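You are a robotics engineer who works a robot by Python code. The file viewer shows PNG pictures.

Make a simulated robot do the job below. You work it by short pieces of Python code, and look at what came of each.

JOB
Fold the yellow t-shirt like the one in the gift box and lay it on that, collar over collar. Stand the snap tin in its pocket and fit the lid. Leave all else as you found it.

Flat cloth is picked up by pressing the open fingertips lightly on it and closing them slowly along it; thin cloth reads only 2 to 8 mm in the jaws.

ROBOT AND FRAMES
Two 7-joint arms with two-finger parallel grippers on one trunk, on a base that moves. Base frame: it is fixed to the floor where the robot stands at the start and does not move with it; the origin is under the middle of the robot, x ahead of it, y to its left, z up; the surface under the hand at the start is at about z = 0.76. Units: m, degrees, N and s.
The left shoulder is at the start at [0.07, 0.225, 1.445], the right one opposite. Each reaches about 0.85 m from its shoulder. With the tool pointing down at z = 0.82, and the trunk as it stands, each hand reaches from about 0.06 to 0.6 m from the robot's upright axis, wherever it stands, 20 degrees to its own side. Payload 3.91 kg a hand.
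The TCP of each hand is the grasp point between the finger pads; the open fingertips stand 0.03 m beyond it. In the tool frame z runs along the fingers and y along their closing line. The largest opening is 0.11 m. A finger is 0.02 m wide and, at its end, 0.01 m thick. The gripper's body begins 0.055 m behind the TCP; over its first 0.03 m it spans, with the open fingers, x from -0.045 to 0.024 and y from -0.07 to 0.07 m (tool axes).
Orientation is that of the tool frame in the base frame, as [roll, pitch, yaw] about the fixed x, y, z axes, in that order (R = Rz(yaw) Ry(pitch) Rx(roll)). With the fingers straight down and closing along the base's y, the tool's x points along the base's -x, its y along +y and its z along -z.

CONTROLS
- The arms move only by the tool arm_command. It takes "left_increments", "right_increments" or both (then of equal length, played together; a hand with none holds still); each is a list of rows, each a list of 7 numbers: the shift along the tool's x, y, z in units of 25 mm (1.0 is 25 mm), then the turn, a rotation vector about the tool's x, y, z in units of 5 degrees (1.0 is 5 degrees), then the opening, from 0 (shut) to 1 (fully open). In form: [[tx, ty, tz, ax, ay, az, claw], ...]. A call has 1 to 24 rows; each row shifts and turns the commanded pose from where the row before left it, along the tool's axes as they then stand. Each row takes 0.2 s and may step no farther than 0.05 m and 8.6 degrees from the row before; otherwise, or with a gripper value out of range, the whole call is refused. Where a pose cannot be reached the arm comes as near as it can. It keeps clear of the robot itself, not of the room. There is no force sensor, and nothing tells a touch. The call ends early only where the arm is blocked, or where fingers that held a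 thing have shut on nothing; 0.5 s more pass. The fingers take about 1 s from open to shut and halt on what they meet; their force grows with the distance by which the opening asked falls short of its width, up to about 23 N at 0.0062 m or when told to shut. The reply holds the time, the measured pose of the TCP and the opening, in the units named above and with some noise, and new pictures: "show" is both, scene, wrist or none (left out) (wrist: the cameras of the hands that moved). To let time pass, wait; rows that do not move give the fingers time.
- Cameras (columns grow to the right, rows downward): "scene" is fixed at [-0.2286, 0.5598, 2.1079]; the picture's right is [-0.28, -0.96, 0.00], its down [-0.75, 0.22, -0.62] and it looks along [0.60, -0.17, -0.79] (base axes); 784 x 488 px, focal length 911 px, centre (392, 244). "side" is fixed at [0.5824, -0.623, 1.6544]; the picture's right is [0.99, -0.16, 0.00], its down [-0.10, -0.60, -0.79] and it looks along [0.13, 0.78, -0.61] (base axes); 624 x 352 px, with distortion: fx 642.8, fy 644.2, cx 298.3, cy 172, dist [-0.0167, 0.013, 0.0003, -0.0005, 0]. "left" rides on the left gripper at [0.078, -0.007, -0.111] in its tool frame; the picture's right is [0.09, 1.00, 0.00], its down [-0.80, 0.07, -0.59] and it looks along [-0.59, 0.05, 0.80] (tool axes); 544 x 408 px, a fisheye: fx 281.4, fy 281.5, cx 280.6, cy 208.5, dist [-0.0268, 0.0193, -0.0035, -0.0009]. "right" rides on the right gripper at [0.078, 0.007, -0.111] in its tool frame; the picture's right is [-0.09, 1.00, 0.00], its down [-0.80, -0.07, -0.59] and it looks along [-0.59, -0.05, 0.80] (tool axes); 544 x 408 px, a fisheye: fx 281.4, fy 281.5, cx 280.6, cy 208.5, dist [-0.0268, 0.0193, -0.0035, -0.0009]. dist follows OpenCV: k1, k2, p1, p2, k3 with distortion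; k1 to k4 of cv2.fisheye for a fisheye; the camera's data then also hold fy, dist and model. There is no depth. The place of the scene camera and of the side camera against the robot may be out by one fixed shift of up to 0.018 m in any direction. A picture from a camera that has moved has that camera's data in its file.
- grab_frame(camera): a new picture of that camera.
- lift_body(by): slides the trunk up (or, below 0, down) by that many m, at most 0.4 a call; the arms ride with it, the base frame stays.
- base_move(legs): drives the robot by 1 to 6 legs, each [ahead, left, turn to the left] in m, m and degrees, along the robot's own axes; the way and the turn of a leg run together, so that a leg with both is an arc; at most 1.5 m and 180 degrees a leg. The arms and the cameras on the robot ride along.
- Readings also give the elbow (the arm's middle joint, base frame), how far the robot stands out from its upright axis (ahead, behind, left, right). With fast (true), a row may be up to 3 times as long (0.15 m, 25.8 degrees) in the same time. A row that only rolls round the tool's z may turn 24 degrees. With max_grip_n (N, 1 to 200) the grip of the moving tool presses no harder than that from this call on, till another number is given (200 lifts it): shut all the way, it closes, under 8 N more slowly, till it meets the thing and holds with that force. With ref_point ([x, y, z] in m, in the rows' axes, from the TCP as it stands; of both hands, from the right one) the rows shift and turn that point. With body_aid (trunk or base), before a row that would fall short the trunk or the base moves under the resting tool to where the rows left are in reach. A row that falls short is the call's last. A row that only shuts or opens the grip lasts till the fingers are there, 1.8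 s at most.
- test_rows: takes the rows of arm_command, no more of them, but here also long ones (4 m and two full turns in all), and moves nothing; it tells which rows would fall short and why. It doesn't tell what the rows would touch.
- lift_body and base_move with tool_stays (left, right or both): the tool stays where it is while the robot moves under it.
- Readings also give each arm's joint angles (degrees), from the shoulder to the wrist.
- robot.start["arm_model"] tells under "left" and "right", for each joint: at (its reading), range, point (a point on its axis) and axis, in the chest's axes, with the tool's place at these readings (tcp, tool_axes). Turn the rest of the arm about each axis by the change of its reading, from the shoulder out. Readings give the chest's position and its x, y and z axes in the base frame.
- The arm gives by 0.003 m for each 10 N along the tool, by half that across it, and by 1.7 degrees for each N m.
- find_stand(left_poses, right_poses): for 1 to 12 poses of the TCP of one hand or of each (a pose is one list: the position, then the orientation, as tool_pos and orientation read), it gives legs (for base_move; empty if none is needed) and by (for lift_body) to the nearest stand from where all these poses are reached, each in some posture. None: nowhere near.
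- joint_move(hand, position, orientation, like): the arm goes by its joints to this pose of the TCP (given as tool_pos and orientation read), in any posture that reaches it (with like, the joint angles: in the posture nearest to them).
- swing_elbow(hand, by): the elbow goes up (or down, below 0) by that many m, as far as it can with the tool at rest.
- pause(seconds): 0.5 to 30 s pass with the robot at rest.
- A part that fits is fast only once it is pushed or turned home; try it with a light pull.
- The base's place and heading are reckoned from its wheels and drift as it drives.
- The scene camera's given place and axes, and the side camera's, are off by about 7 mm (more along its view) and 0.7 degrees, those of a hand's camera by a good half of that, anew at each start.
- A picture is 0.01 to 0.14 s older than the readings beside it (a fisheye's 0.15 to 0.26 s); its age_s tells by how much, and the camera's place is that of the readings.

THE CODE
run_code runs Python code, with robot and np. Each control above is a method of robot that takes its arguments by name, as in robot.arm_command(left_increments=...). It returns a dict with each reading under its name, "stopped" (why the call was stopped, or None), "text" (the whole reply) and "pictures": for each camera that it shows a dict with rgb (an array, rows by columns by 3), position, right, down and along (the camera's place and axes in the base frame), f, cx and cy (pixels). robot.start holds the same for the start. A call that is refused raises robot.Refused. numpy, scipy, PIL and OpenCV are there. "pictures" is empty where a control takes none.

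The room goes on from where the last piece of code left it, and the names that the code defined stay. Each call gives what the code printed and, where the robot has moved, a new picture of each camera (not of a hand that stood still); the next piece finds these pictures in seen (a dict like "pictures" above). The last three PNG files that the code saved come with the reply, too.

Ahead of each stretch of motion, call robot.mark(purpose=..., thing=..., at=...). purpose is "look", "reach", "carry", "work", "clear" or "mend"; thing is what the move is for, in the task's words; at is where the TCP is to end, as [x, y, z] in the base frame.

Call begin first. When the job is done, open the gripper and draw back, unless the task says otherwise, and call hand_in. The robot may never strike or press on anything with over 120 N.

Request:
begin()

```text
The code runs in /workdir/runs/start0.
time_s: 0.0
left_tool_pos: [0.4339, 0.3955, 0.9754]
left_orientation: [-179.9, -0.1, -180.0]
left_grip_width: 0.1099
left_joint angles: [3.3, 1.5, 25.0, 92.8, 0.4, -96.4, -25.5]
left_elbow: [0.105, 0.241, 1.147]
right_tool_pos: [0.3751, 0.0219, 0.9494]
right_orientation: [-179.9, -0.1, 179.9]
right_grip_width: 0.1099
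right_joint angles: [1.4, -1.0, -39.5, 90.6, 1.0, -92.3, 38.5]
right_elbow: [0.093, -0.207, 1.1459]
trunk travel left (down, up): [-0.94, 0.0]
robot x, y, heading: [-0.0041, 0.0041, -0.0]
stands out: [0.48, 0.26, 0.47, 0.29]
chest position: [0.004, 0.0018, 1.4448]
chest axes: [[1.0, 0.0, -0.0028], [0.0, 1.0, -0.0012], [0.0028, 0.0012, 1.0]]
at 0 s; pictures: scene, right, left, side
```

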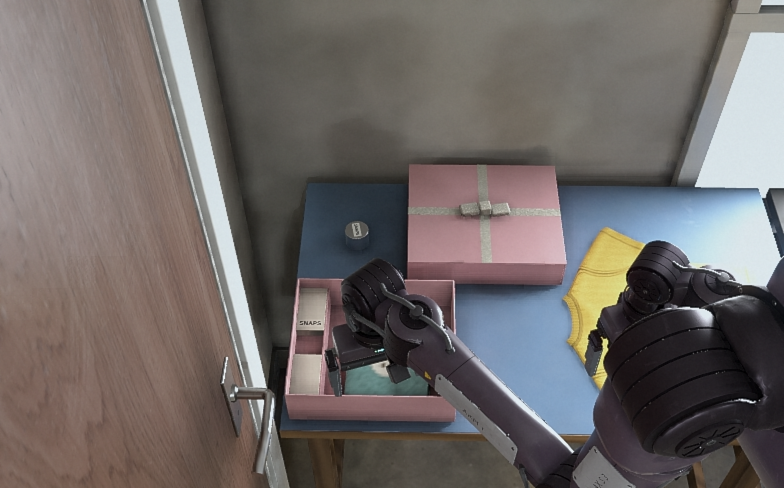

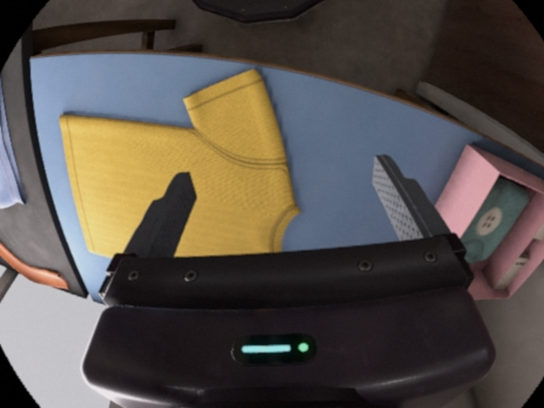

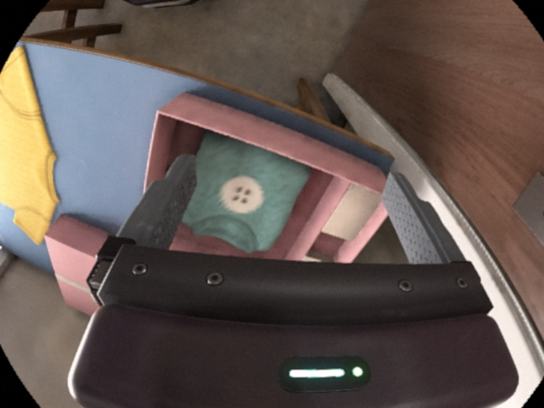

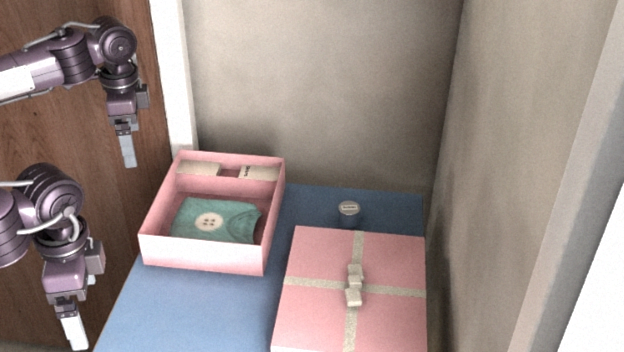

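```python
import cv2, pickle
from PIL import Image
print(robot.start.keys())
for k,v in robot.start['pictures'].items():
    print(k,{a:(b if a!='rgb' else b.shape) for a,b in v.items()})
print(robot.start['arm_model'])
print(robot.start['text'])
S0=robot.start['pictures']
def save(img,name,crop=None,z=2):
    if crop is not None:
        x0,y0,x1,y1=crop; img=img[y0:y1,x0:x1]
    im=cv2.resize(img,None,fx=z,fy=z,interpolation=cv2.INTER_CUBIC)
    Image.fromarray(im).save(name)
save(S0['scene']['rgb'],'a.png',(260,140,784,460),3)
save(S0['side']['rgb'],'b.png',(100,120,460,352),4)
save(S0['left']['rgb'],'c.png',None,2.5)
```

```text
dict_keys(['stopped', 'text', 'time_s', 'left_tool_pos', 'left_orientation', 'left_grip_width', 'left_joint angles', 'left_elbow', 'right_tool_pos', 'right_orientation', 'right_grip_width', 'right_joint angles', 'right_elbow', 'trunk travel left (down, up)', 'robot x, y, heading', 'stands out', 'chest position', 'chest axes', 'pictures', 'arm_model'])
scene {'position': array([-0.2286,  0.5598,  2.1079]), 'right': array([-0.2757, -0.9613,  0.    ]), 'down': array([-0.7549,  0.2165, -0.6191]), 'along': array([ 0.5951, -0.1707, -0.7853]), 'f': 910.6, 'cx': 392.0, 'cy': 244.0, 'age_s': 0.078, 'rgb': (488, 784, 3)}
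right {'position': array([0.297 , 0.0293, 1.0605]), 'right': array([ 0.089 ,  0.996 , -0.0022]), 'down': array([ 0.8015, -0.0703,  0.5938]), 'along': array([ 0.5913, -0.0546, -0.8046]), 'f': 281.4, 'cx': 280.6, 'cy': 208.5, 'fy': 281.5, 'dist': array([-0.0268,  0.0193, -0.0035, -0.0009]), 'model': 'fisheye', 'age_s': 0.24, 'rgb': (408, 544, 3)}
left {'position': array([0.3559, 0.3891, 1.0872]), 'right': array([-0.0885,  0.9961, -0.0016]), 'down': array([0.8021, 0.0722, 0.5929]), 'along': array([ 0.5906,  0.0513, -0.8053]), 'f': 281.4, 'cx': 280.6, 'cy': 208.5, 'fy': 281.5, 'dist': array([-0.0268,  0.0193, -0.0035, -0.0009]), 'model': 'fisheye', 'age_s': 0.206, 'rgb': (408, 544, 3)}
side {'position': array([ 0.5824, -0.623 ,  1.6544]), 'right': array([ 0.9868, -0.1621,  0.    ]), 'down': array([-0.0988, -0.6014, -0.7928]), 'along': array([ 0.1285,  0.7823, -0.6095]), 'f': 642.8, 'cx': 298.3, 'cy': 172.0, 'fy': 644.2, 'dist': array([-0.0167,  0.013 ,  0.0003, -0.0005,  0.    ]), 'model': 'radial', 'age_s': 0.073, 'rgb': (352, 624, 3)}
{'left': {'at': [3.28, 1.52, 25.03, 92.8, 0.42, -96.39, -25.47], 'range': [[-66.0, 170.0], [-23.0, 147.0], [-147.0, 147.0], [2.0, 144.0], [-84.0, 84.0], [-115.0, 115.0], [-172.0, 172.0]], 'point': [[0.066, 0.1532, 0.0006], [0.066, 0.2232, 0.0006], [0.0714, 0.2257, -0.0892], [0.1021, 0.24, -0.2974], [0.3606, 0.361, -0.2845], [0.4278, 0.393, -0.2759], [0.428, 0.3931, -0.3309]], 'axis': [[0.0, -1.0, -0.0012], [0.9982, -0.0001, 0.06], [-0.0599, -0.0277, 0.9978], [0.4238, -0.9058, 0.0003], [-0.1041, -0.0484, 0.9934], [0.4304, -0.9026, 0.0011], [-0.0036, -0.0005, 1.0]], 'slides': [False, False, False, False, False, False, False], 'tcp': [0.4285, 0.3931, -0.4659], 'tool_axes': [[-1.0, -0.0004, -0.0036], [-0.0004, 1.0, 0.0004], [0.0036, 0.0005, -1.0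]]}, 'right': {'at': [1.44, -0.98, -39.45, 90.63, 1.02, -92.34, 38.5], 'range': [[-66.0, 170.0], [-23.0, 147.0], [-147.0, 147.0], [2.0, 144.0], [-84.0, 84.0], [-115.0, 115.0], [-172.0, 172.0]], 'point': [[0.066, -0.1568, 0.0002], [0.066, -0.2268, 0.0001], [0.0685, -0.2251, -0.0899], [0.0898, -0.2085, -0.2991], [0.3103, -0.027, -0.3064], [0.369, 0.0196, -0.3031], [0.3692, 0.0196, -0.3581]], 'axis': [[0.0, -1.0, -0.0012], [-0.9996, 0.0, -0.0279], [0.0279, 0.0184, -0.9994], [0.6356, -0.772, 0.0035], [0.0364, 0.0254, -0.999], [0.6218, -0.7832, 0.0028], [0.0043, -0.0001, -1.0]], 'slides': [False, False, False, False, False, False, False], 'tcp': [0.3698, 0.0195, -0.4931], 'tool_axes': [[-1.0, 0.001, -0.0043], [0.001, 1.0, -0.0001], [0.0043, -0.0001, -1.0]]}}
time_s: 0.0
left_tool_pos: [0.4339, 0.3955, 0.9754]
left_orientation: [-179.9, -0.1, -180.0]
left_grip_width: 0.1099
left_joint angles: [3.3, 1.5, 25.0, 92.8, 0.4, -96.4, -25.5]
left_elbow: [0.105, 0.241, 1.147]
right_tool_pos: [0.3751, 0.0219, 0.9494]
right_orientation: [-179.9, -0.1, 179.9]
right_grip_width: 0.1099
right_joint angles: [1.4, -1.0, -39.5, 90.6, 1.0, -92.3, 38.5]
right_elbow: [0.093, -0.207, 1.1459]
trunk travel left (down, up): [-0.94, 0.0]
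robot x, y, heading: [-0.0041, 0.0041, -0.0]
stands out: [0.48, 0.26, 0.47, 0.29]
chest position: [0.004, 0.0018, 1.4448]
chest axes: [[1.0, 0.0, -0.0028], [0.0, 1.0, -0.0012], [0.0028, 0.0012, 1.0]]
at 0 s; pictures: a.png, b.png, c.png
```

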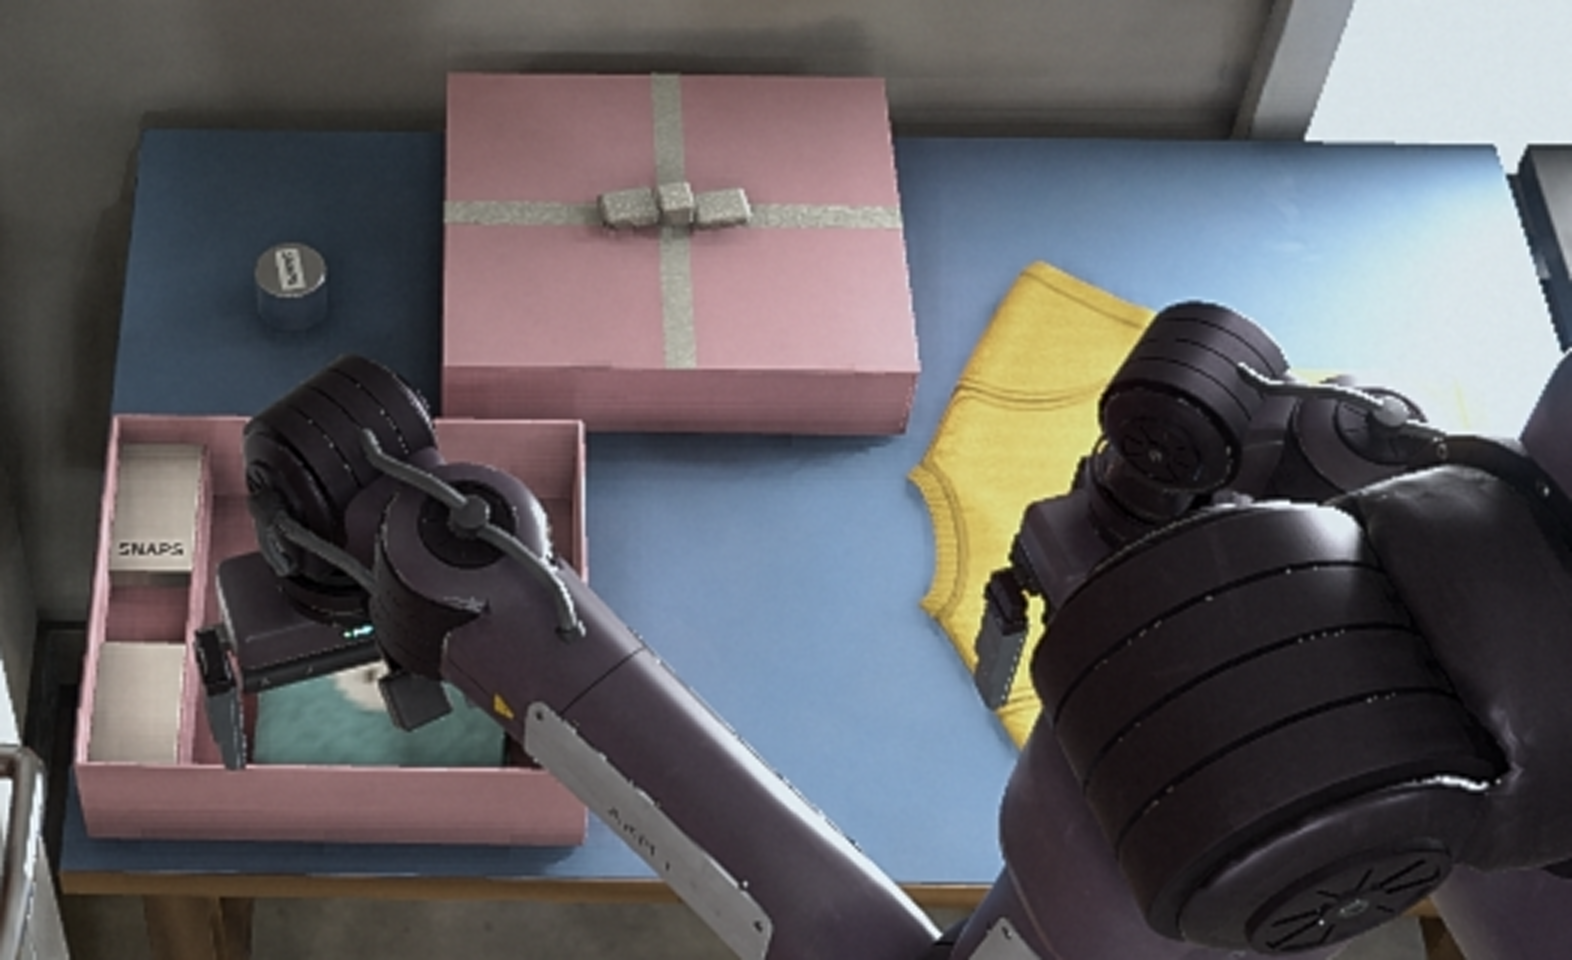

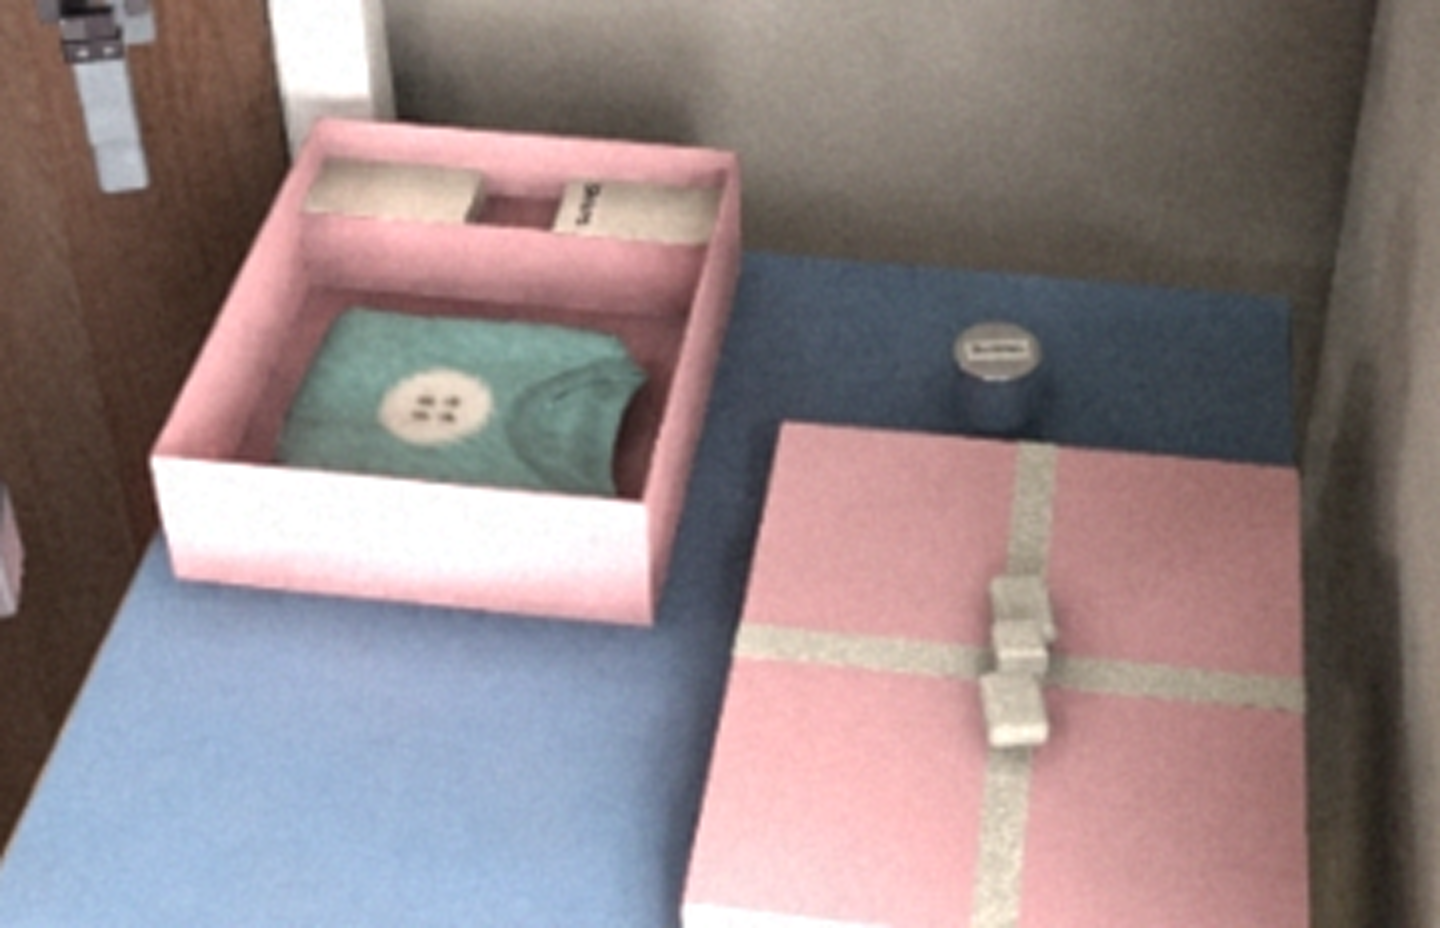

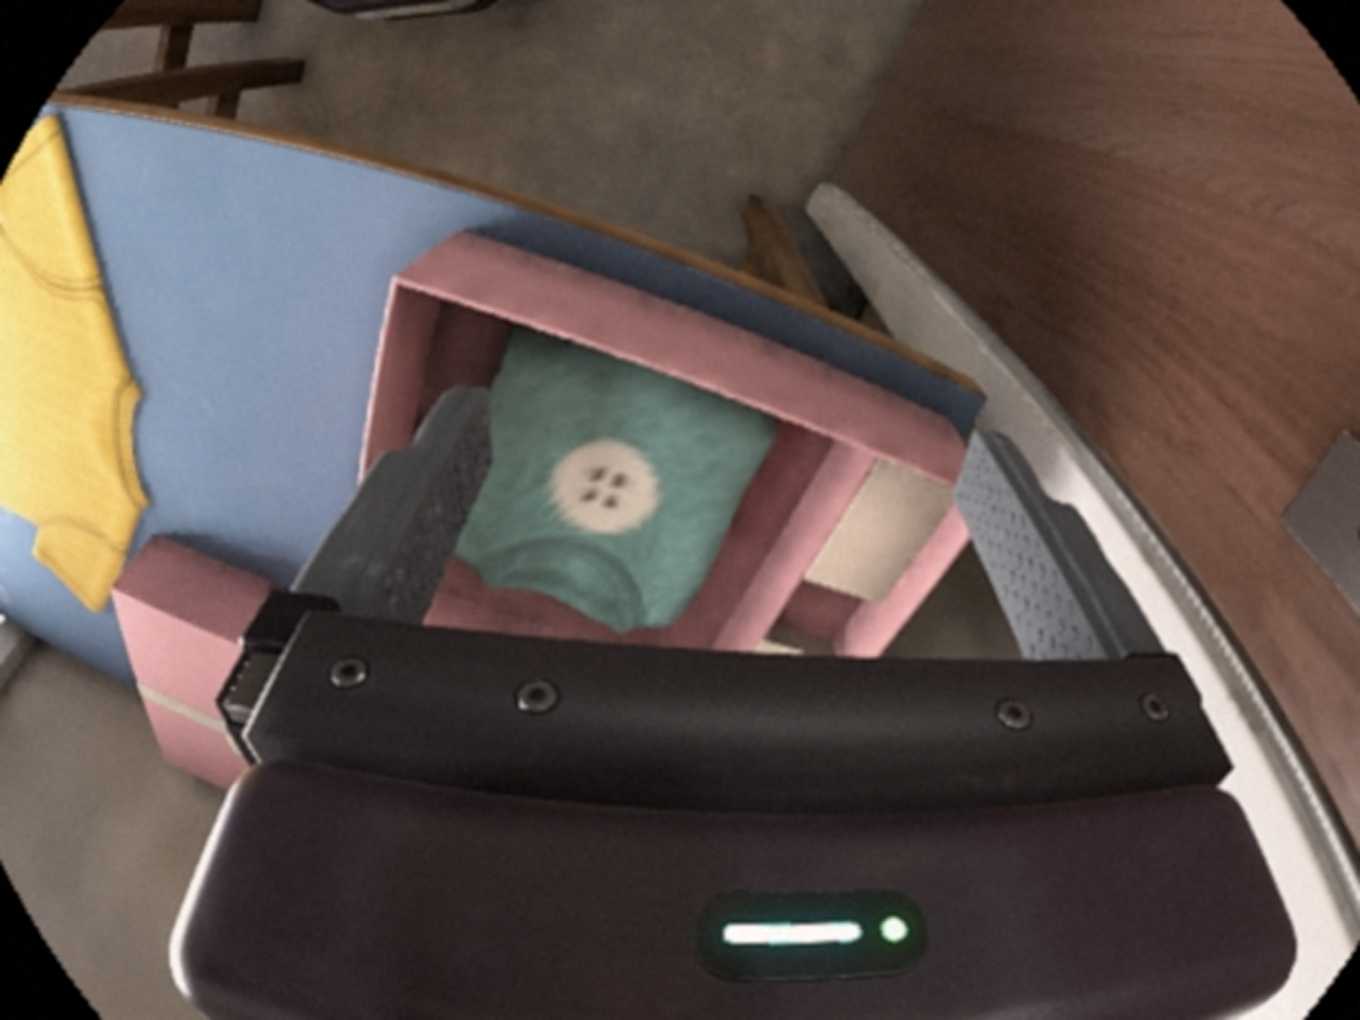

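```python
from scipy.spatial.transform import Rotation as Rot
from scipy.optimize import least_squares
def proj(c,P):
    P=np.asarray(P,float); d=P-c['position']
    X=d@c['right'];Y=d@c['down'];Z=d@c['along']
    fy=c.get('fy',c['f']); m=c.get('model')
    if m=='fisheye':
        r=np.hypot(X,Y); th=np.arctan2(r,Z); k=c['dist']
        td=th*(1+k[0]*th**2+k[1]*th**4+k[2]*th**6+k[3]*th**8)
        s=td/np.maximum(r,1e-12); x=X*s;y=Y*s
    else:
        x=X/Z;y=Y/Z
        if m=='radial':
            k1,k2,p1,p2,k3=c['dist']; r2=x*x+y*y; q=1+k1*r2+k2*r2**2+k3*r2**3
            x,y=x*q+2*p1*x*y+p2*(r2+2*x*x), y*q+p1*(r2+2*y*y)+2*p2*x*y
    return np.stack([c['f']*x+c['cx'],fy*y+c['cy']],-1)
def ray(c,uv):
    fy=c.get('fy',c['f']); m=c.get('model')
    x=(uv[0]-c['cx'])/c['f'];y=(uv[1]-c['cy'])/fy
    if m=='fisheye':
        td=np.hypot(x,y);th=td;k=c['dist']
        for _ in range(30): th=td/(1+k[0]*th**2+k[1]*th**4+k[2]*th**6+k[3]*th**8)
        v=np.array([x/td*np.sin(th),y/td*np.sin(th),np.cos(th)])
    else:
        if m=='radial':
            K=np.eye(3); p=cv2.undistortPoints(np.array([[[x,y]]]),K,np.array(c['dist']))[0,0]; x,y=p
        v=np.array([x,y,1.])
    d=v[0]*c['right']+v[1]*c['down']+v[2]*c['along']; return d/np.linalg.norm(d)
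def onz(c,uv,z):
    d=ray(c,uv); return c['position']+d*(z-c['position'][2])/d[2]
def tri(obs):
    A=np.zeros((3,3));b=np.zeros(3)
    for c,uv in obs:
        d=ray(c,uv);M=np.eye(3)-np.outer(d,d);A+=M;b+=M@c['position']
    P=np.linalg.solve(A,b)
    return P,[np.round(proj(c,P)-np.array(uv),1) for c,uv in obs]
def ortho(c,z,xr,yr,res=0.001,grid=0.05,name=None):
    # up = +x, left = +y
    xs=np.arange(xr[1],xr[0],-res);ys=np.arange(yr[1],yr[0],-res)
    X,Y=np.meshgrid(xs,ys,indexing='ij');P=np.stack([X,Y,np.full_like(X,z)],-1)
    uv=proj(c,P).astype(np.float32)
    im=cv2.remap(c['rgb'],uv[...,0],uv[...,1],cv2.INTER_CUBIC).copy()
    if grid:
        ov=im.copy()
        for x in np.arange(np.ceil(xr[0]/grid)*grid,xr[1],grid):
            r=int(round((xr[1]-x)/res));cv2.line(ov,(0,r),(im.shape[1],r),(255,255,255),1);cv2.putText(im,'%.2f'%x,(2,r-2),0,0.45,(255,0,0),1);cv2.putText(ov,'%.2f'%x,(2,r-2),0,0.45,(255,0,0),1)
        for y in np.arange(np.ceil(yr[0]/grid)*grid,yr[1],grid):
            q=int(round((yr[1]-y)/res));cv2.line(ov,(q,0),(q,im.shape[0]),(255,255,255),1);cv2.putText(im,'%.2f'%y,(q+2,12),0,0.45,(255,0,0),1);cv2.putText(ov,'%.2f'%y,(q+2,12),0,0.45,(255,0,0),1)
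        im=cv2.addWeighted(im,0.7,ov,0.3,0)
    if name: Image.fromarray(im).save(name)
    return im
ortho(S0['scene'],0.76,(0.15,1.05),(-0.5,0.8),name='a.png')
ortho(S0['right'],0.76,(0.15,1.05),(-0.5,0.8),name='b.png')
ortho(S0['left'],0.76,(0.15,1.05),(-0.5,0.8),name='c.png')
```

```text
at 0 s; pictures: a.png, b.png, c.png
```

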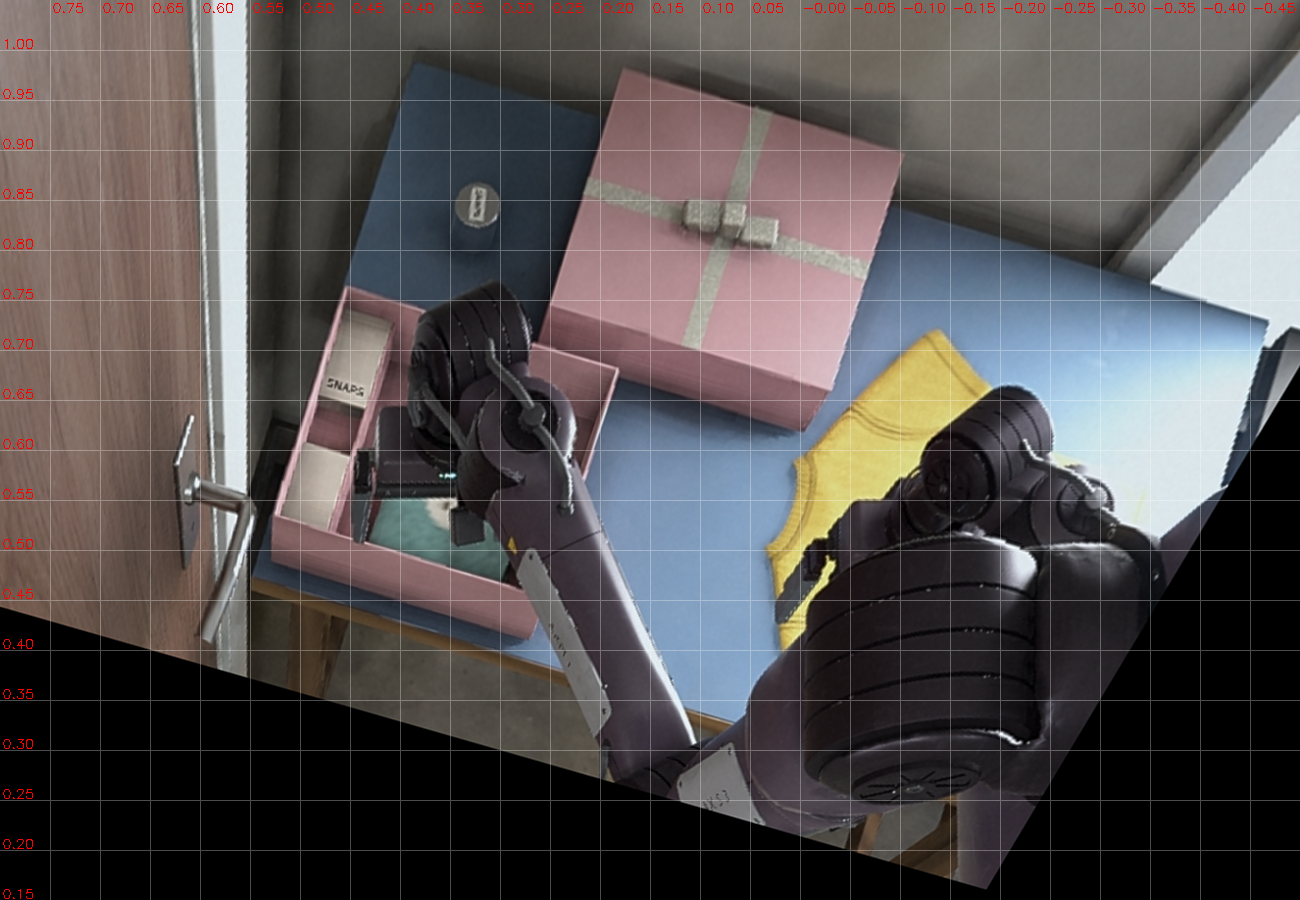

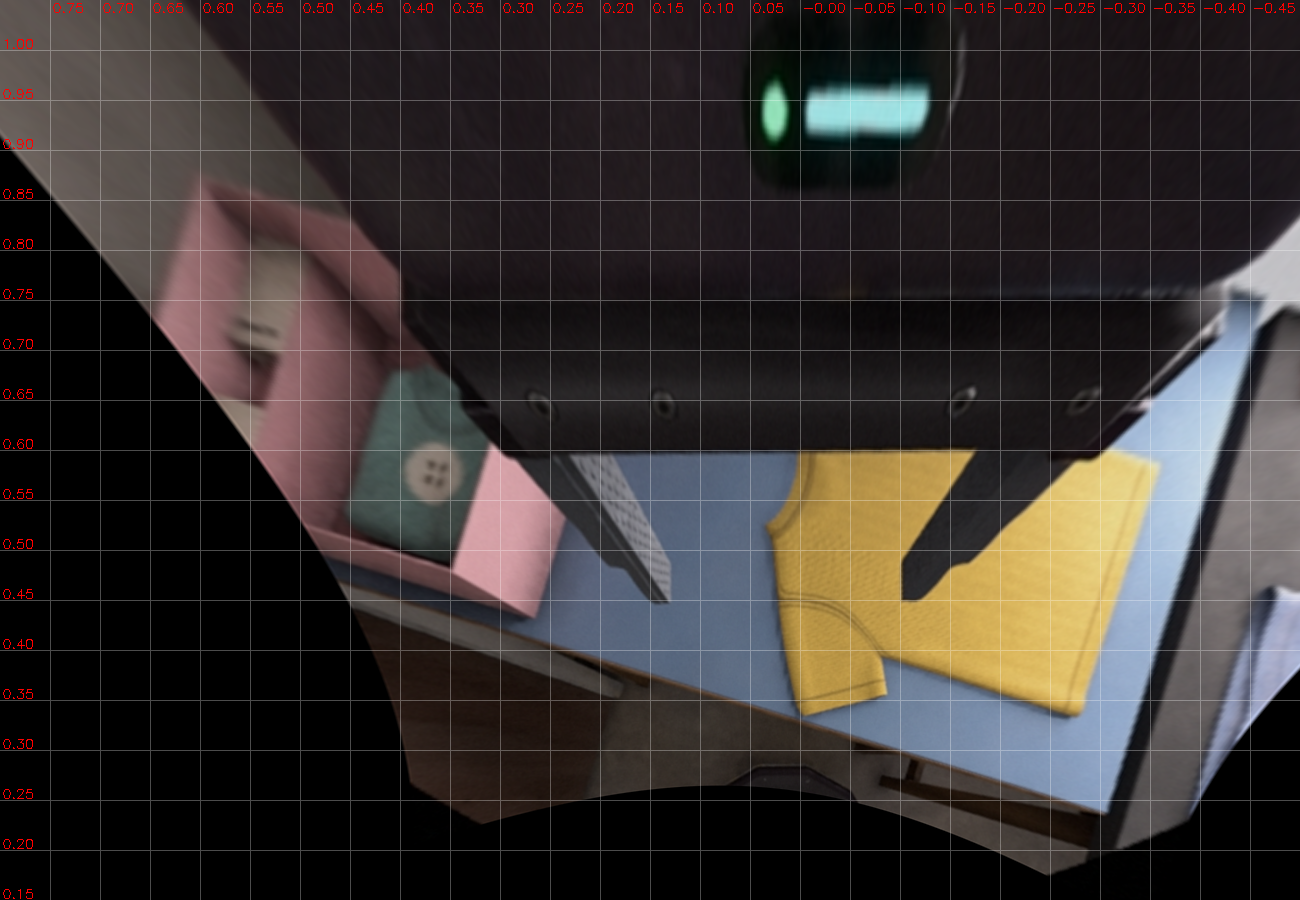

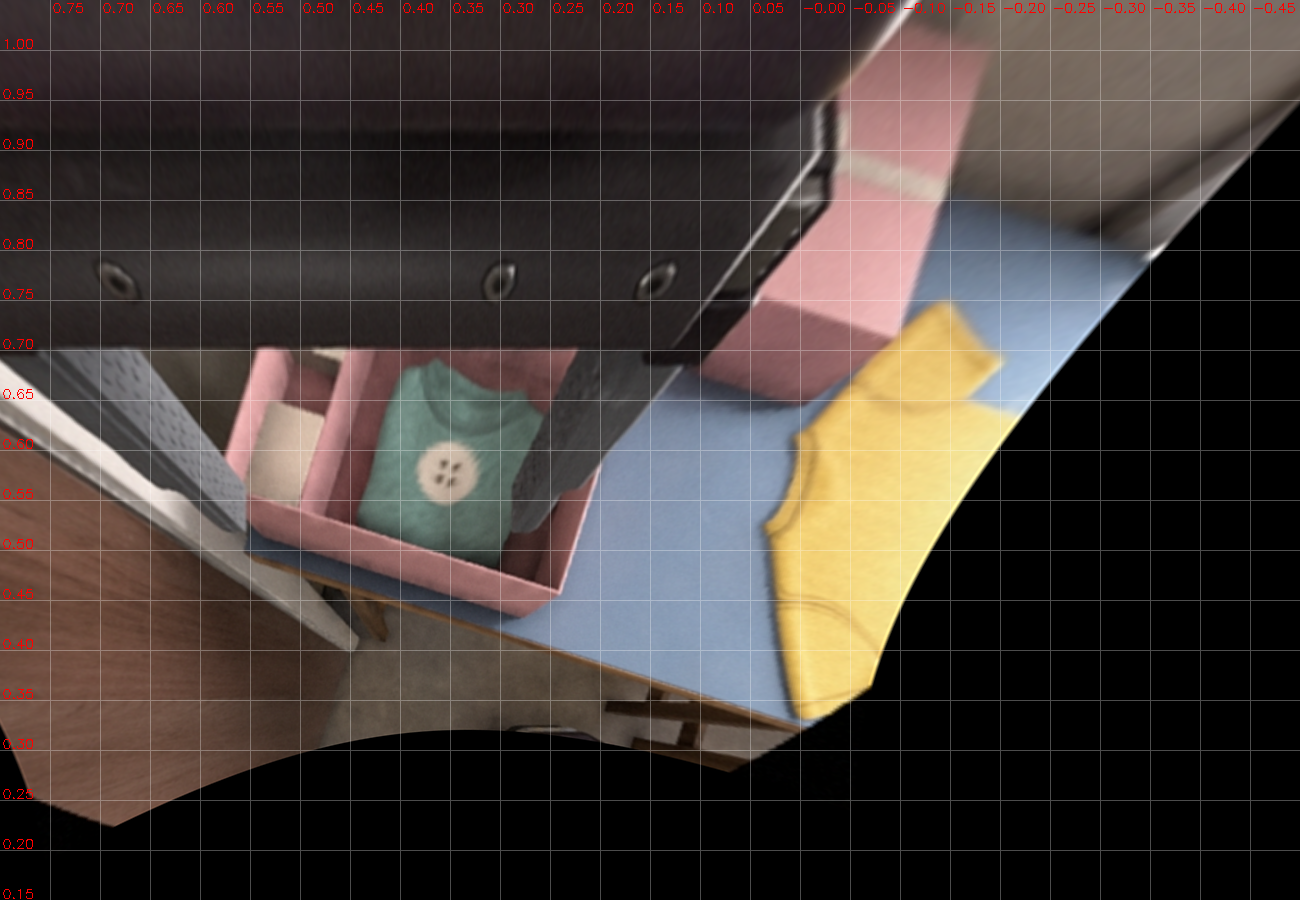

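```python
import datetime
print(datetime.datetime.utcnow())
def grab(cam,n=4):
    ims=[]
    for i in range(n):
        r=robot.grab_frame(camera=cam); p=r['pictures'][cam]; ims.append(p['rgb'].astype(np.float32))
    p=dict(p);p['rgb']=np.clip(np.mean(ims,0)+0.5,0,255).astype(np.uint8);return p
A0={k:grab(k,6) for k in ['scene','side','left','right']}
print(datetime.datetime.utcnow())
def zoom(c,crop,z,name,pts=None,gam=1.0,step=20):
    img=c['rgb'] if isinstance(c,dict) else c
    x0,y0,x1,y1=crop
    im=cv2.resize(img[y0:y1,x0:x1],None,fx=z,fy=z,interpolation=cv2.INTER_CUBIC)
    if gam!=1: im=(255*(im/255.)**gam).astype(np.uint8)
    im=np.ascontiguousarray(im)
    for x in range((x0//step+1)*step,x1,step):
        q=int((x-x0+0.5)*z);cv2.line(im,(q,0),(q,8),(255,0,0),1);cv2.putText(im,str(x),(q-12,22),0,0.4,(255,0,0),1)
    for y in range((y0//step+1)*step,y1,step):
        q=int((y-y0+0.5)*z);cv2.line(im,(0,q),(8,q),(255,0,0),1);cv2.putText(im,str(y),(10,q+4),0,0.4,(255,0,0),1)
    if pts is not None:
        for p in np.atleast_2d(pts):
            cv2.drawMarker(im,(int((p[0]-x0+0.5)*z),int((p[1]-y0+0.5)*z)),(0,255,0),cv2.MARKER_CROSS,10,1)
    if name: Image.fromarray(im).save(name)
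    return im
zoom(A0['right'],(0,20,544,320),2.8,'a.png')
zoom(A0['side'],(130,140,300,280),8,'b.png')
zoom(A0['left'],(130,80,410,280),5,'c.png',gam=0.8)
```

```text
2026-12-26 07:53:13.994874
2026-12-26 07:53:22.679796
at 0 s; pictures: a.png, b.png, c.png
```

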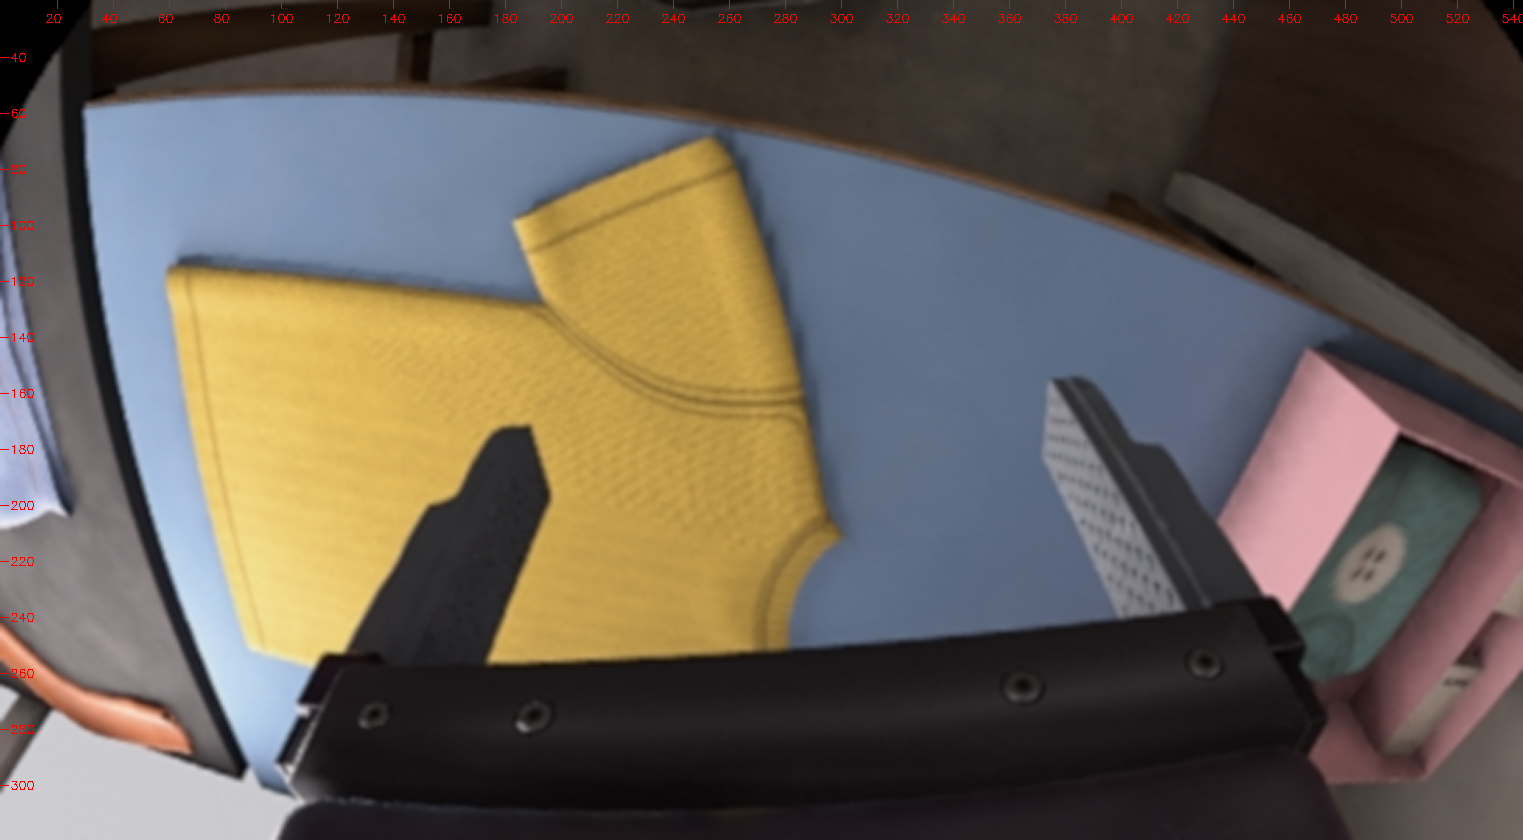

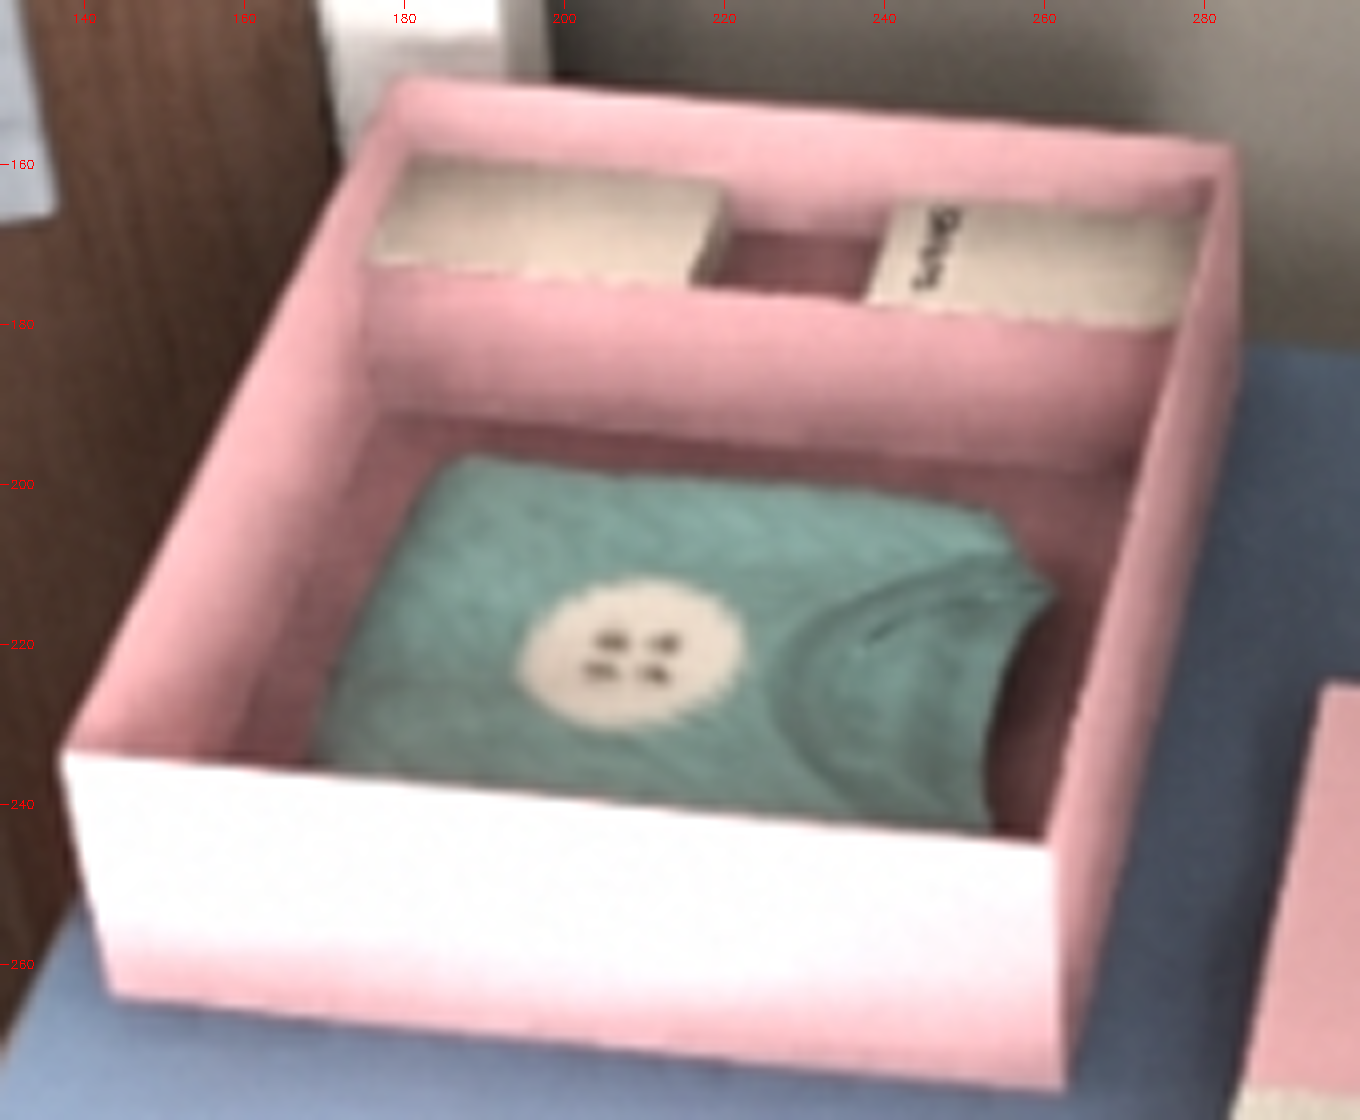

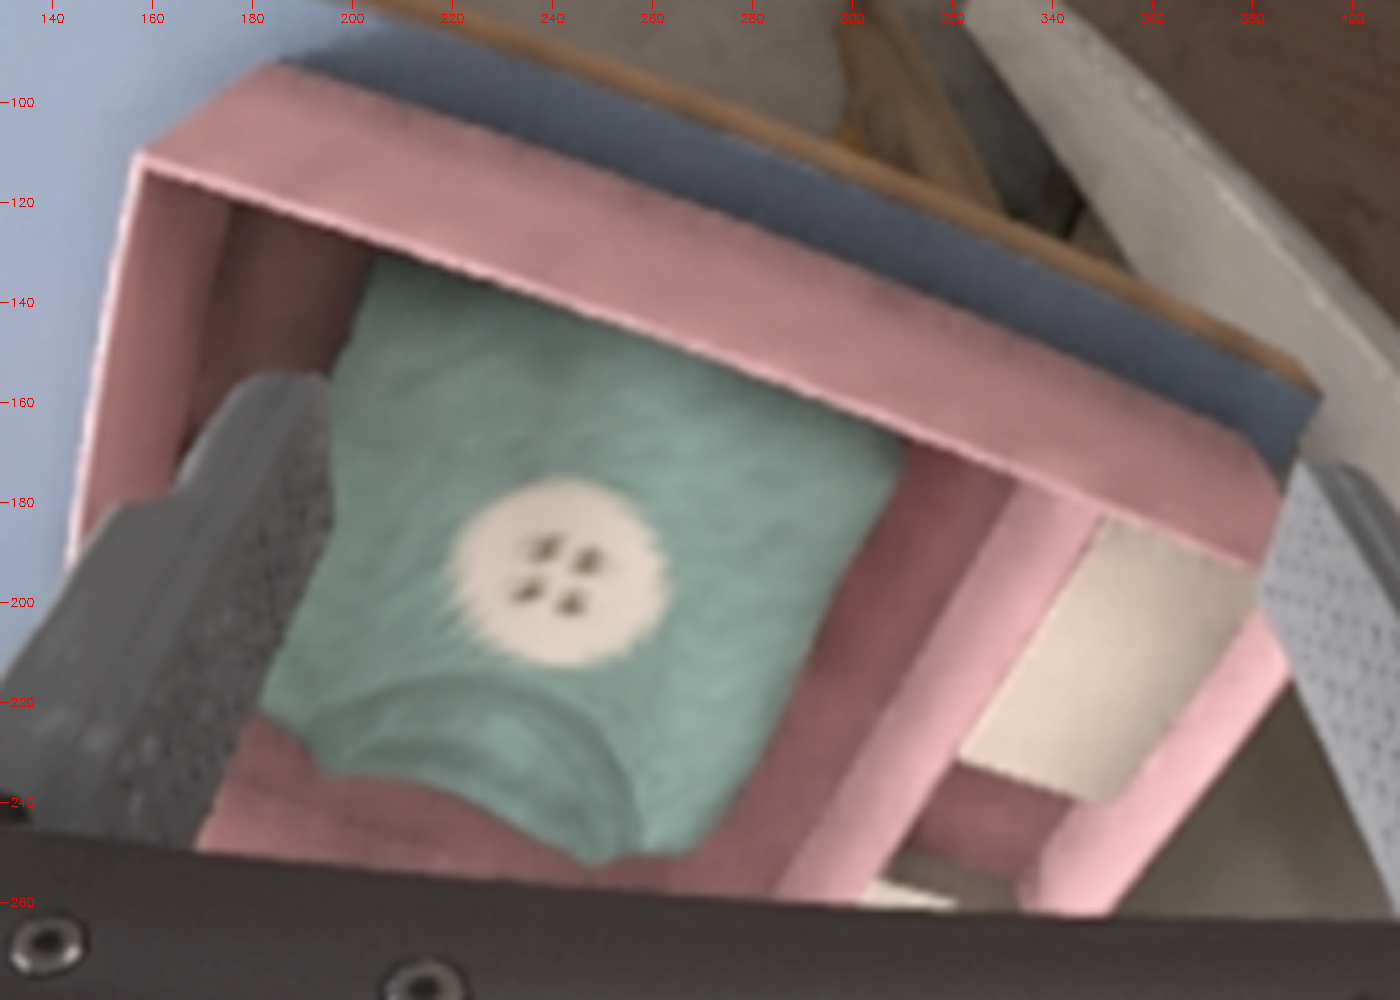

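```python
zoom(A0['scene'],(270,260,470,445),7,'a.png',gam=0.8)
zoom(A0['scene'],(295,150,585,300),5,'b.png',gam=0.8)
zoom(A0['side'],(260,170,440,352),7,'c.png')
```

```text
at 0 s; pictures: a.png, b.png, c.png
```

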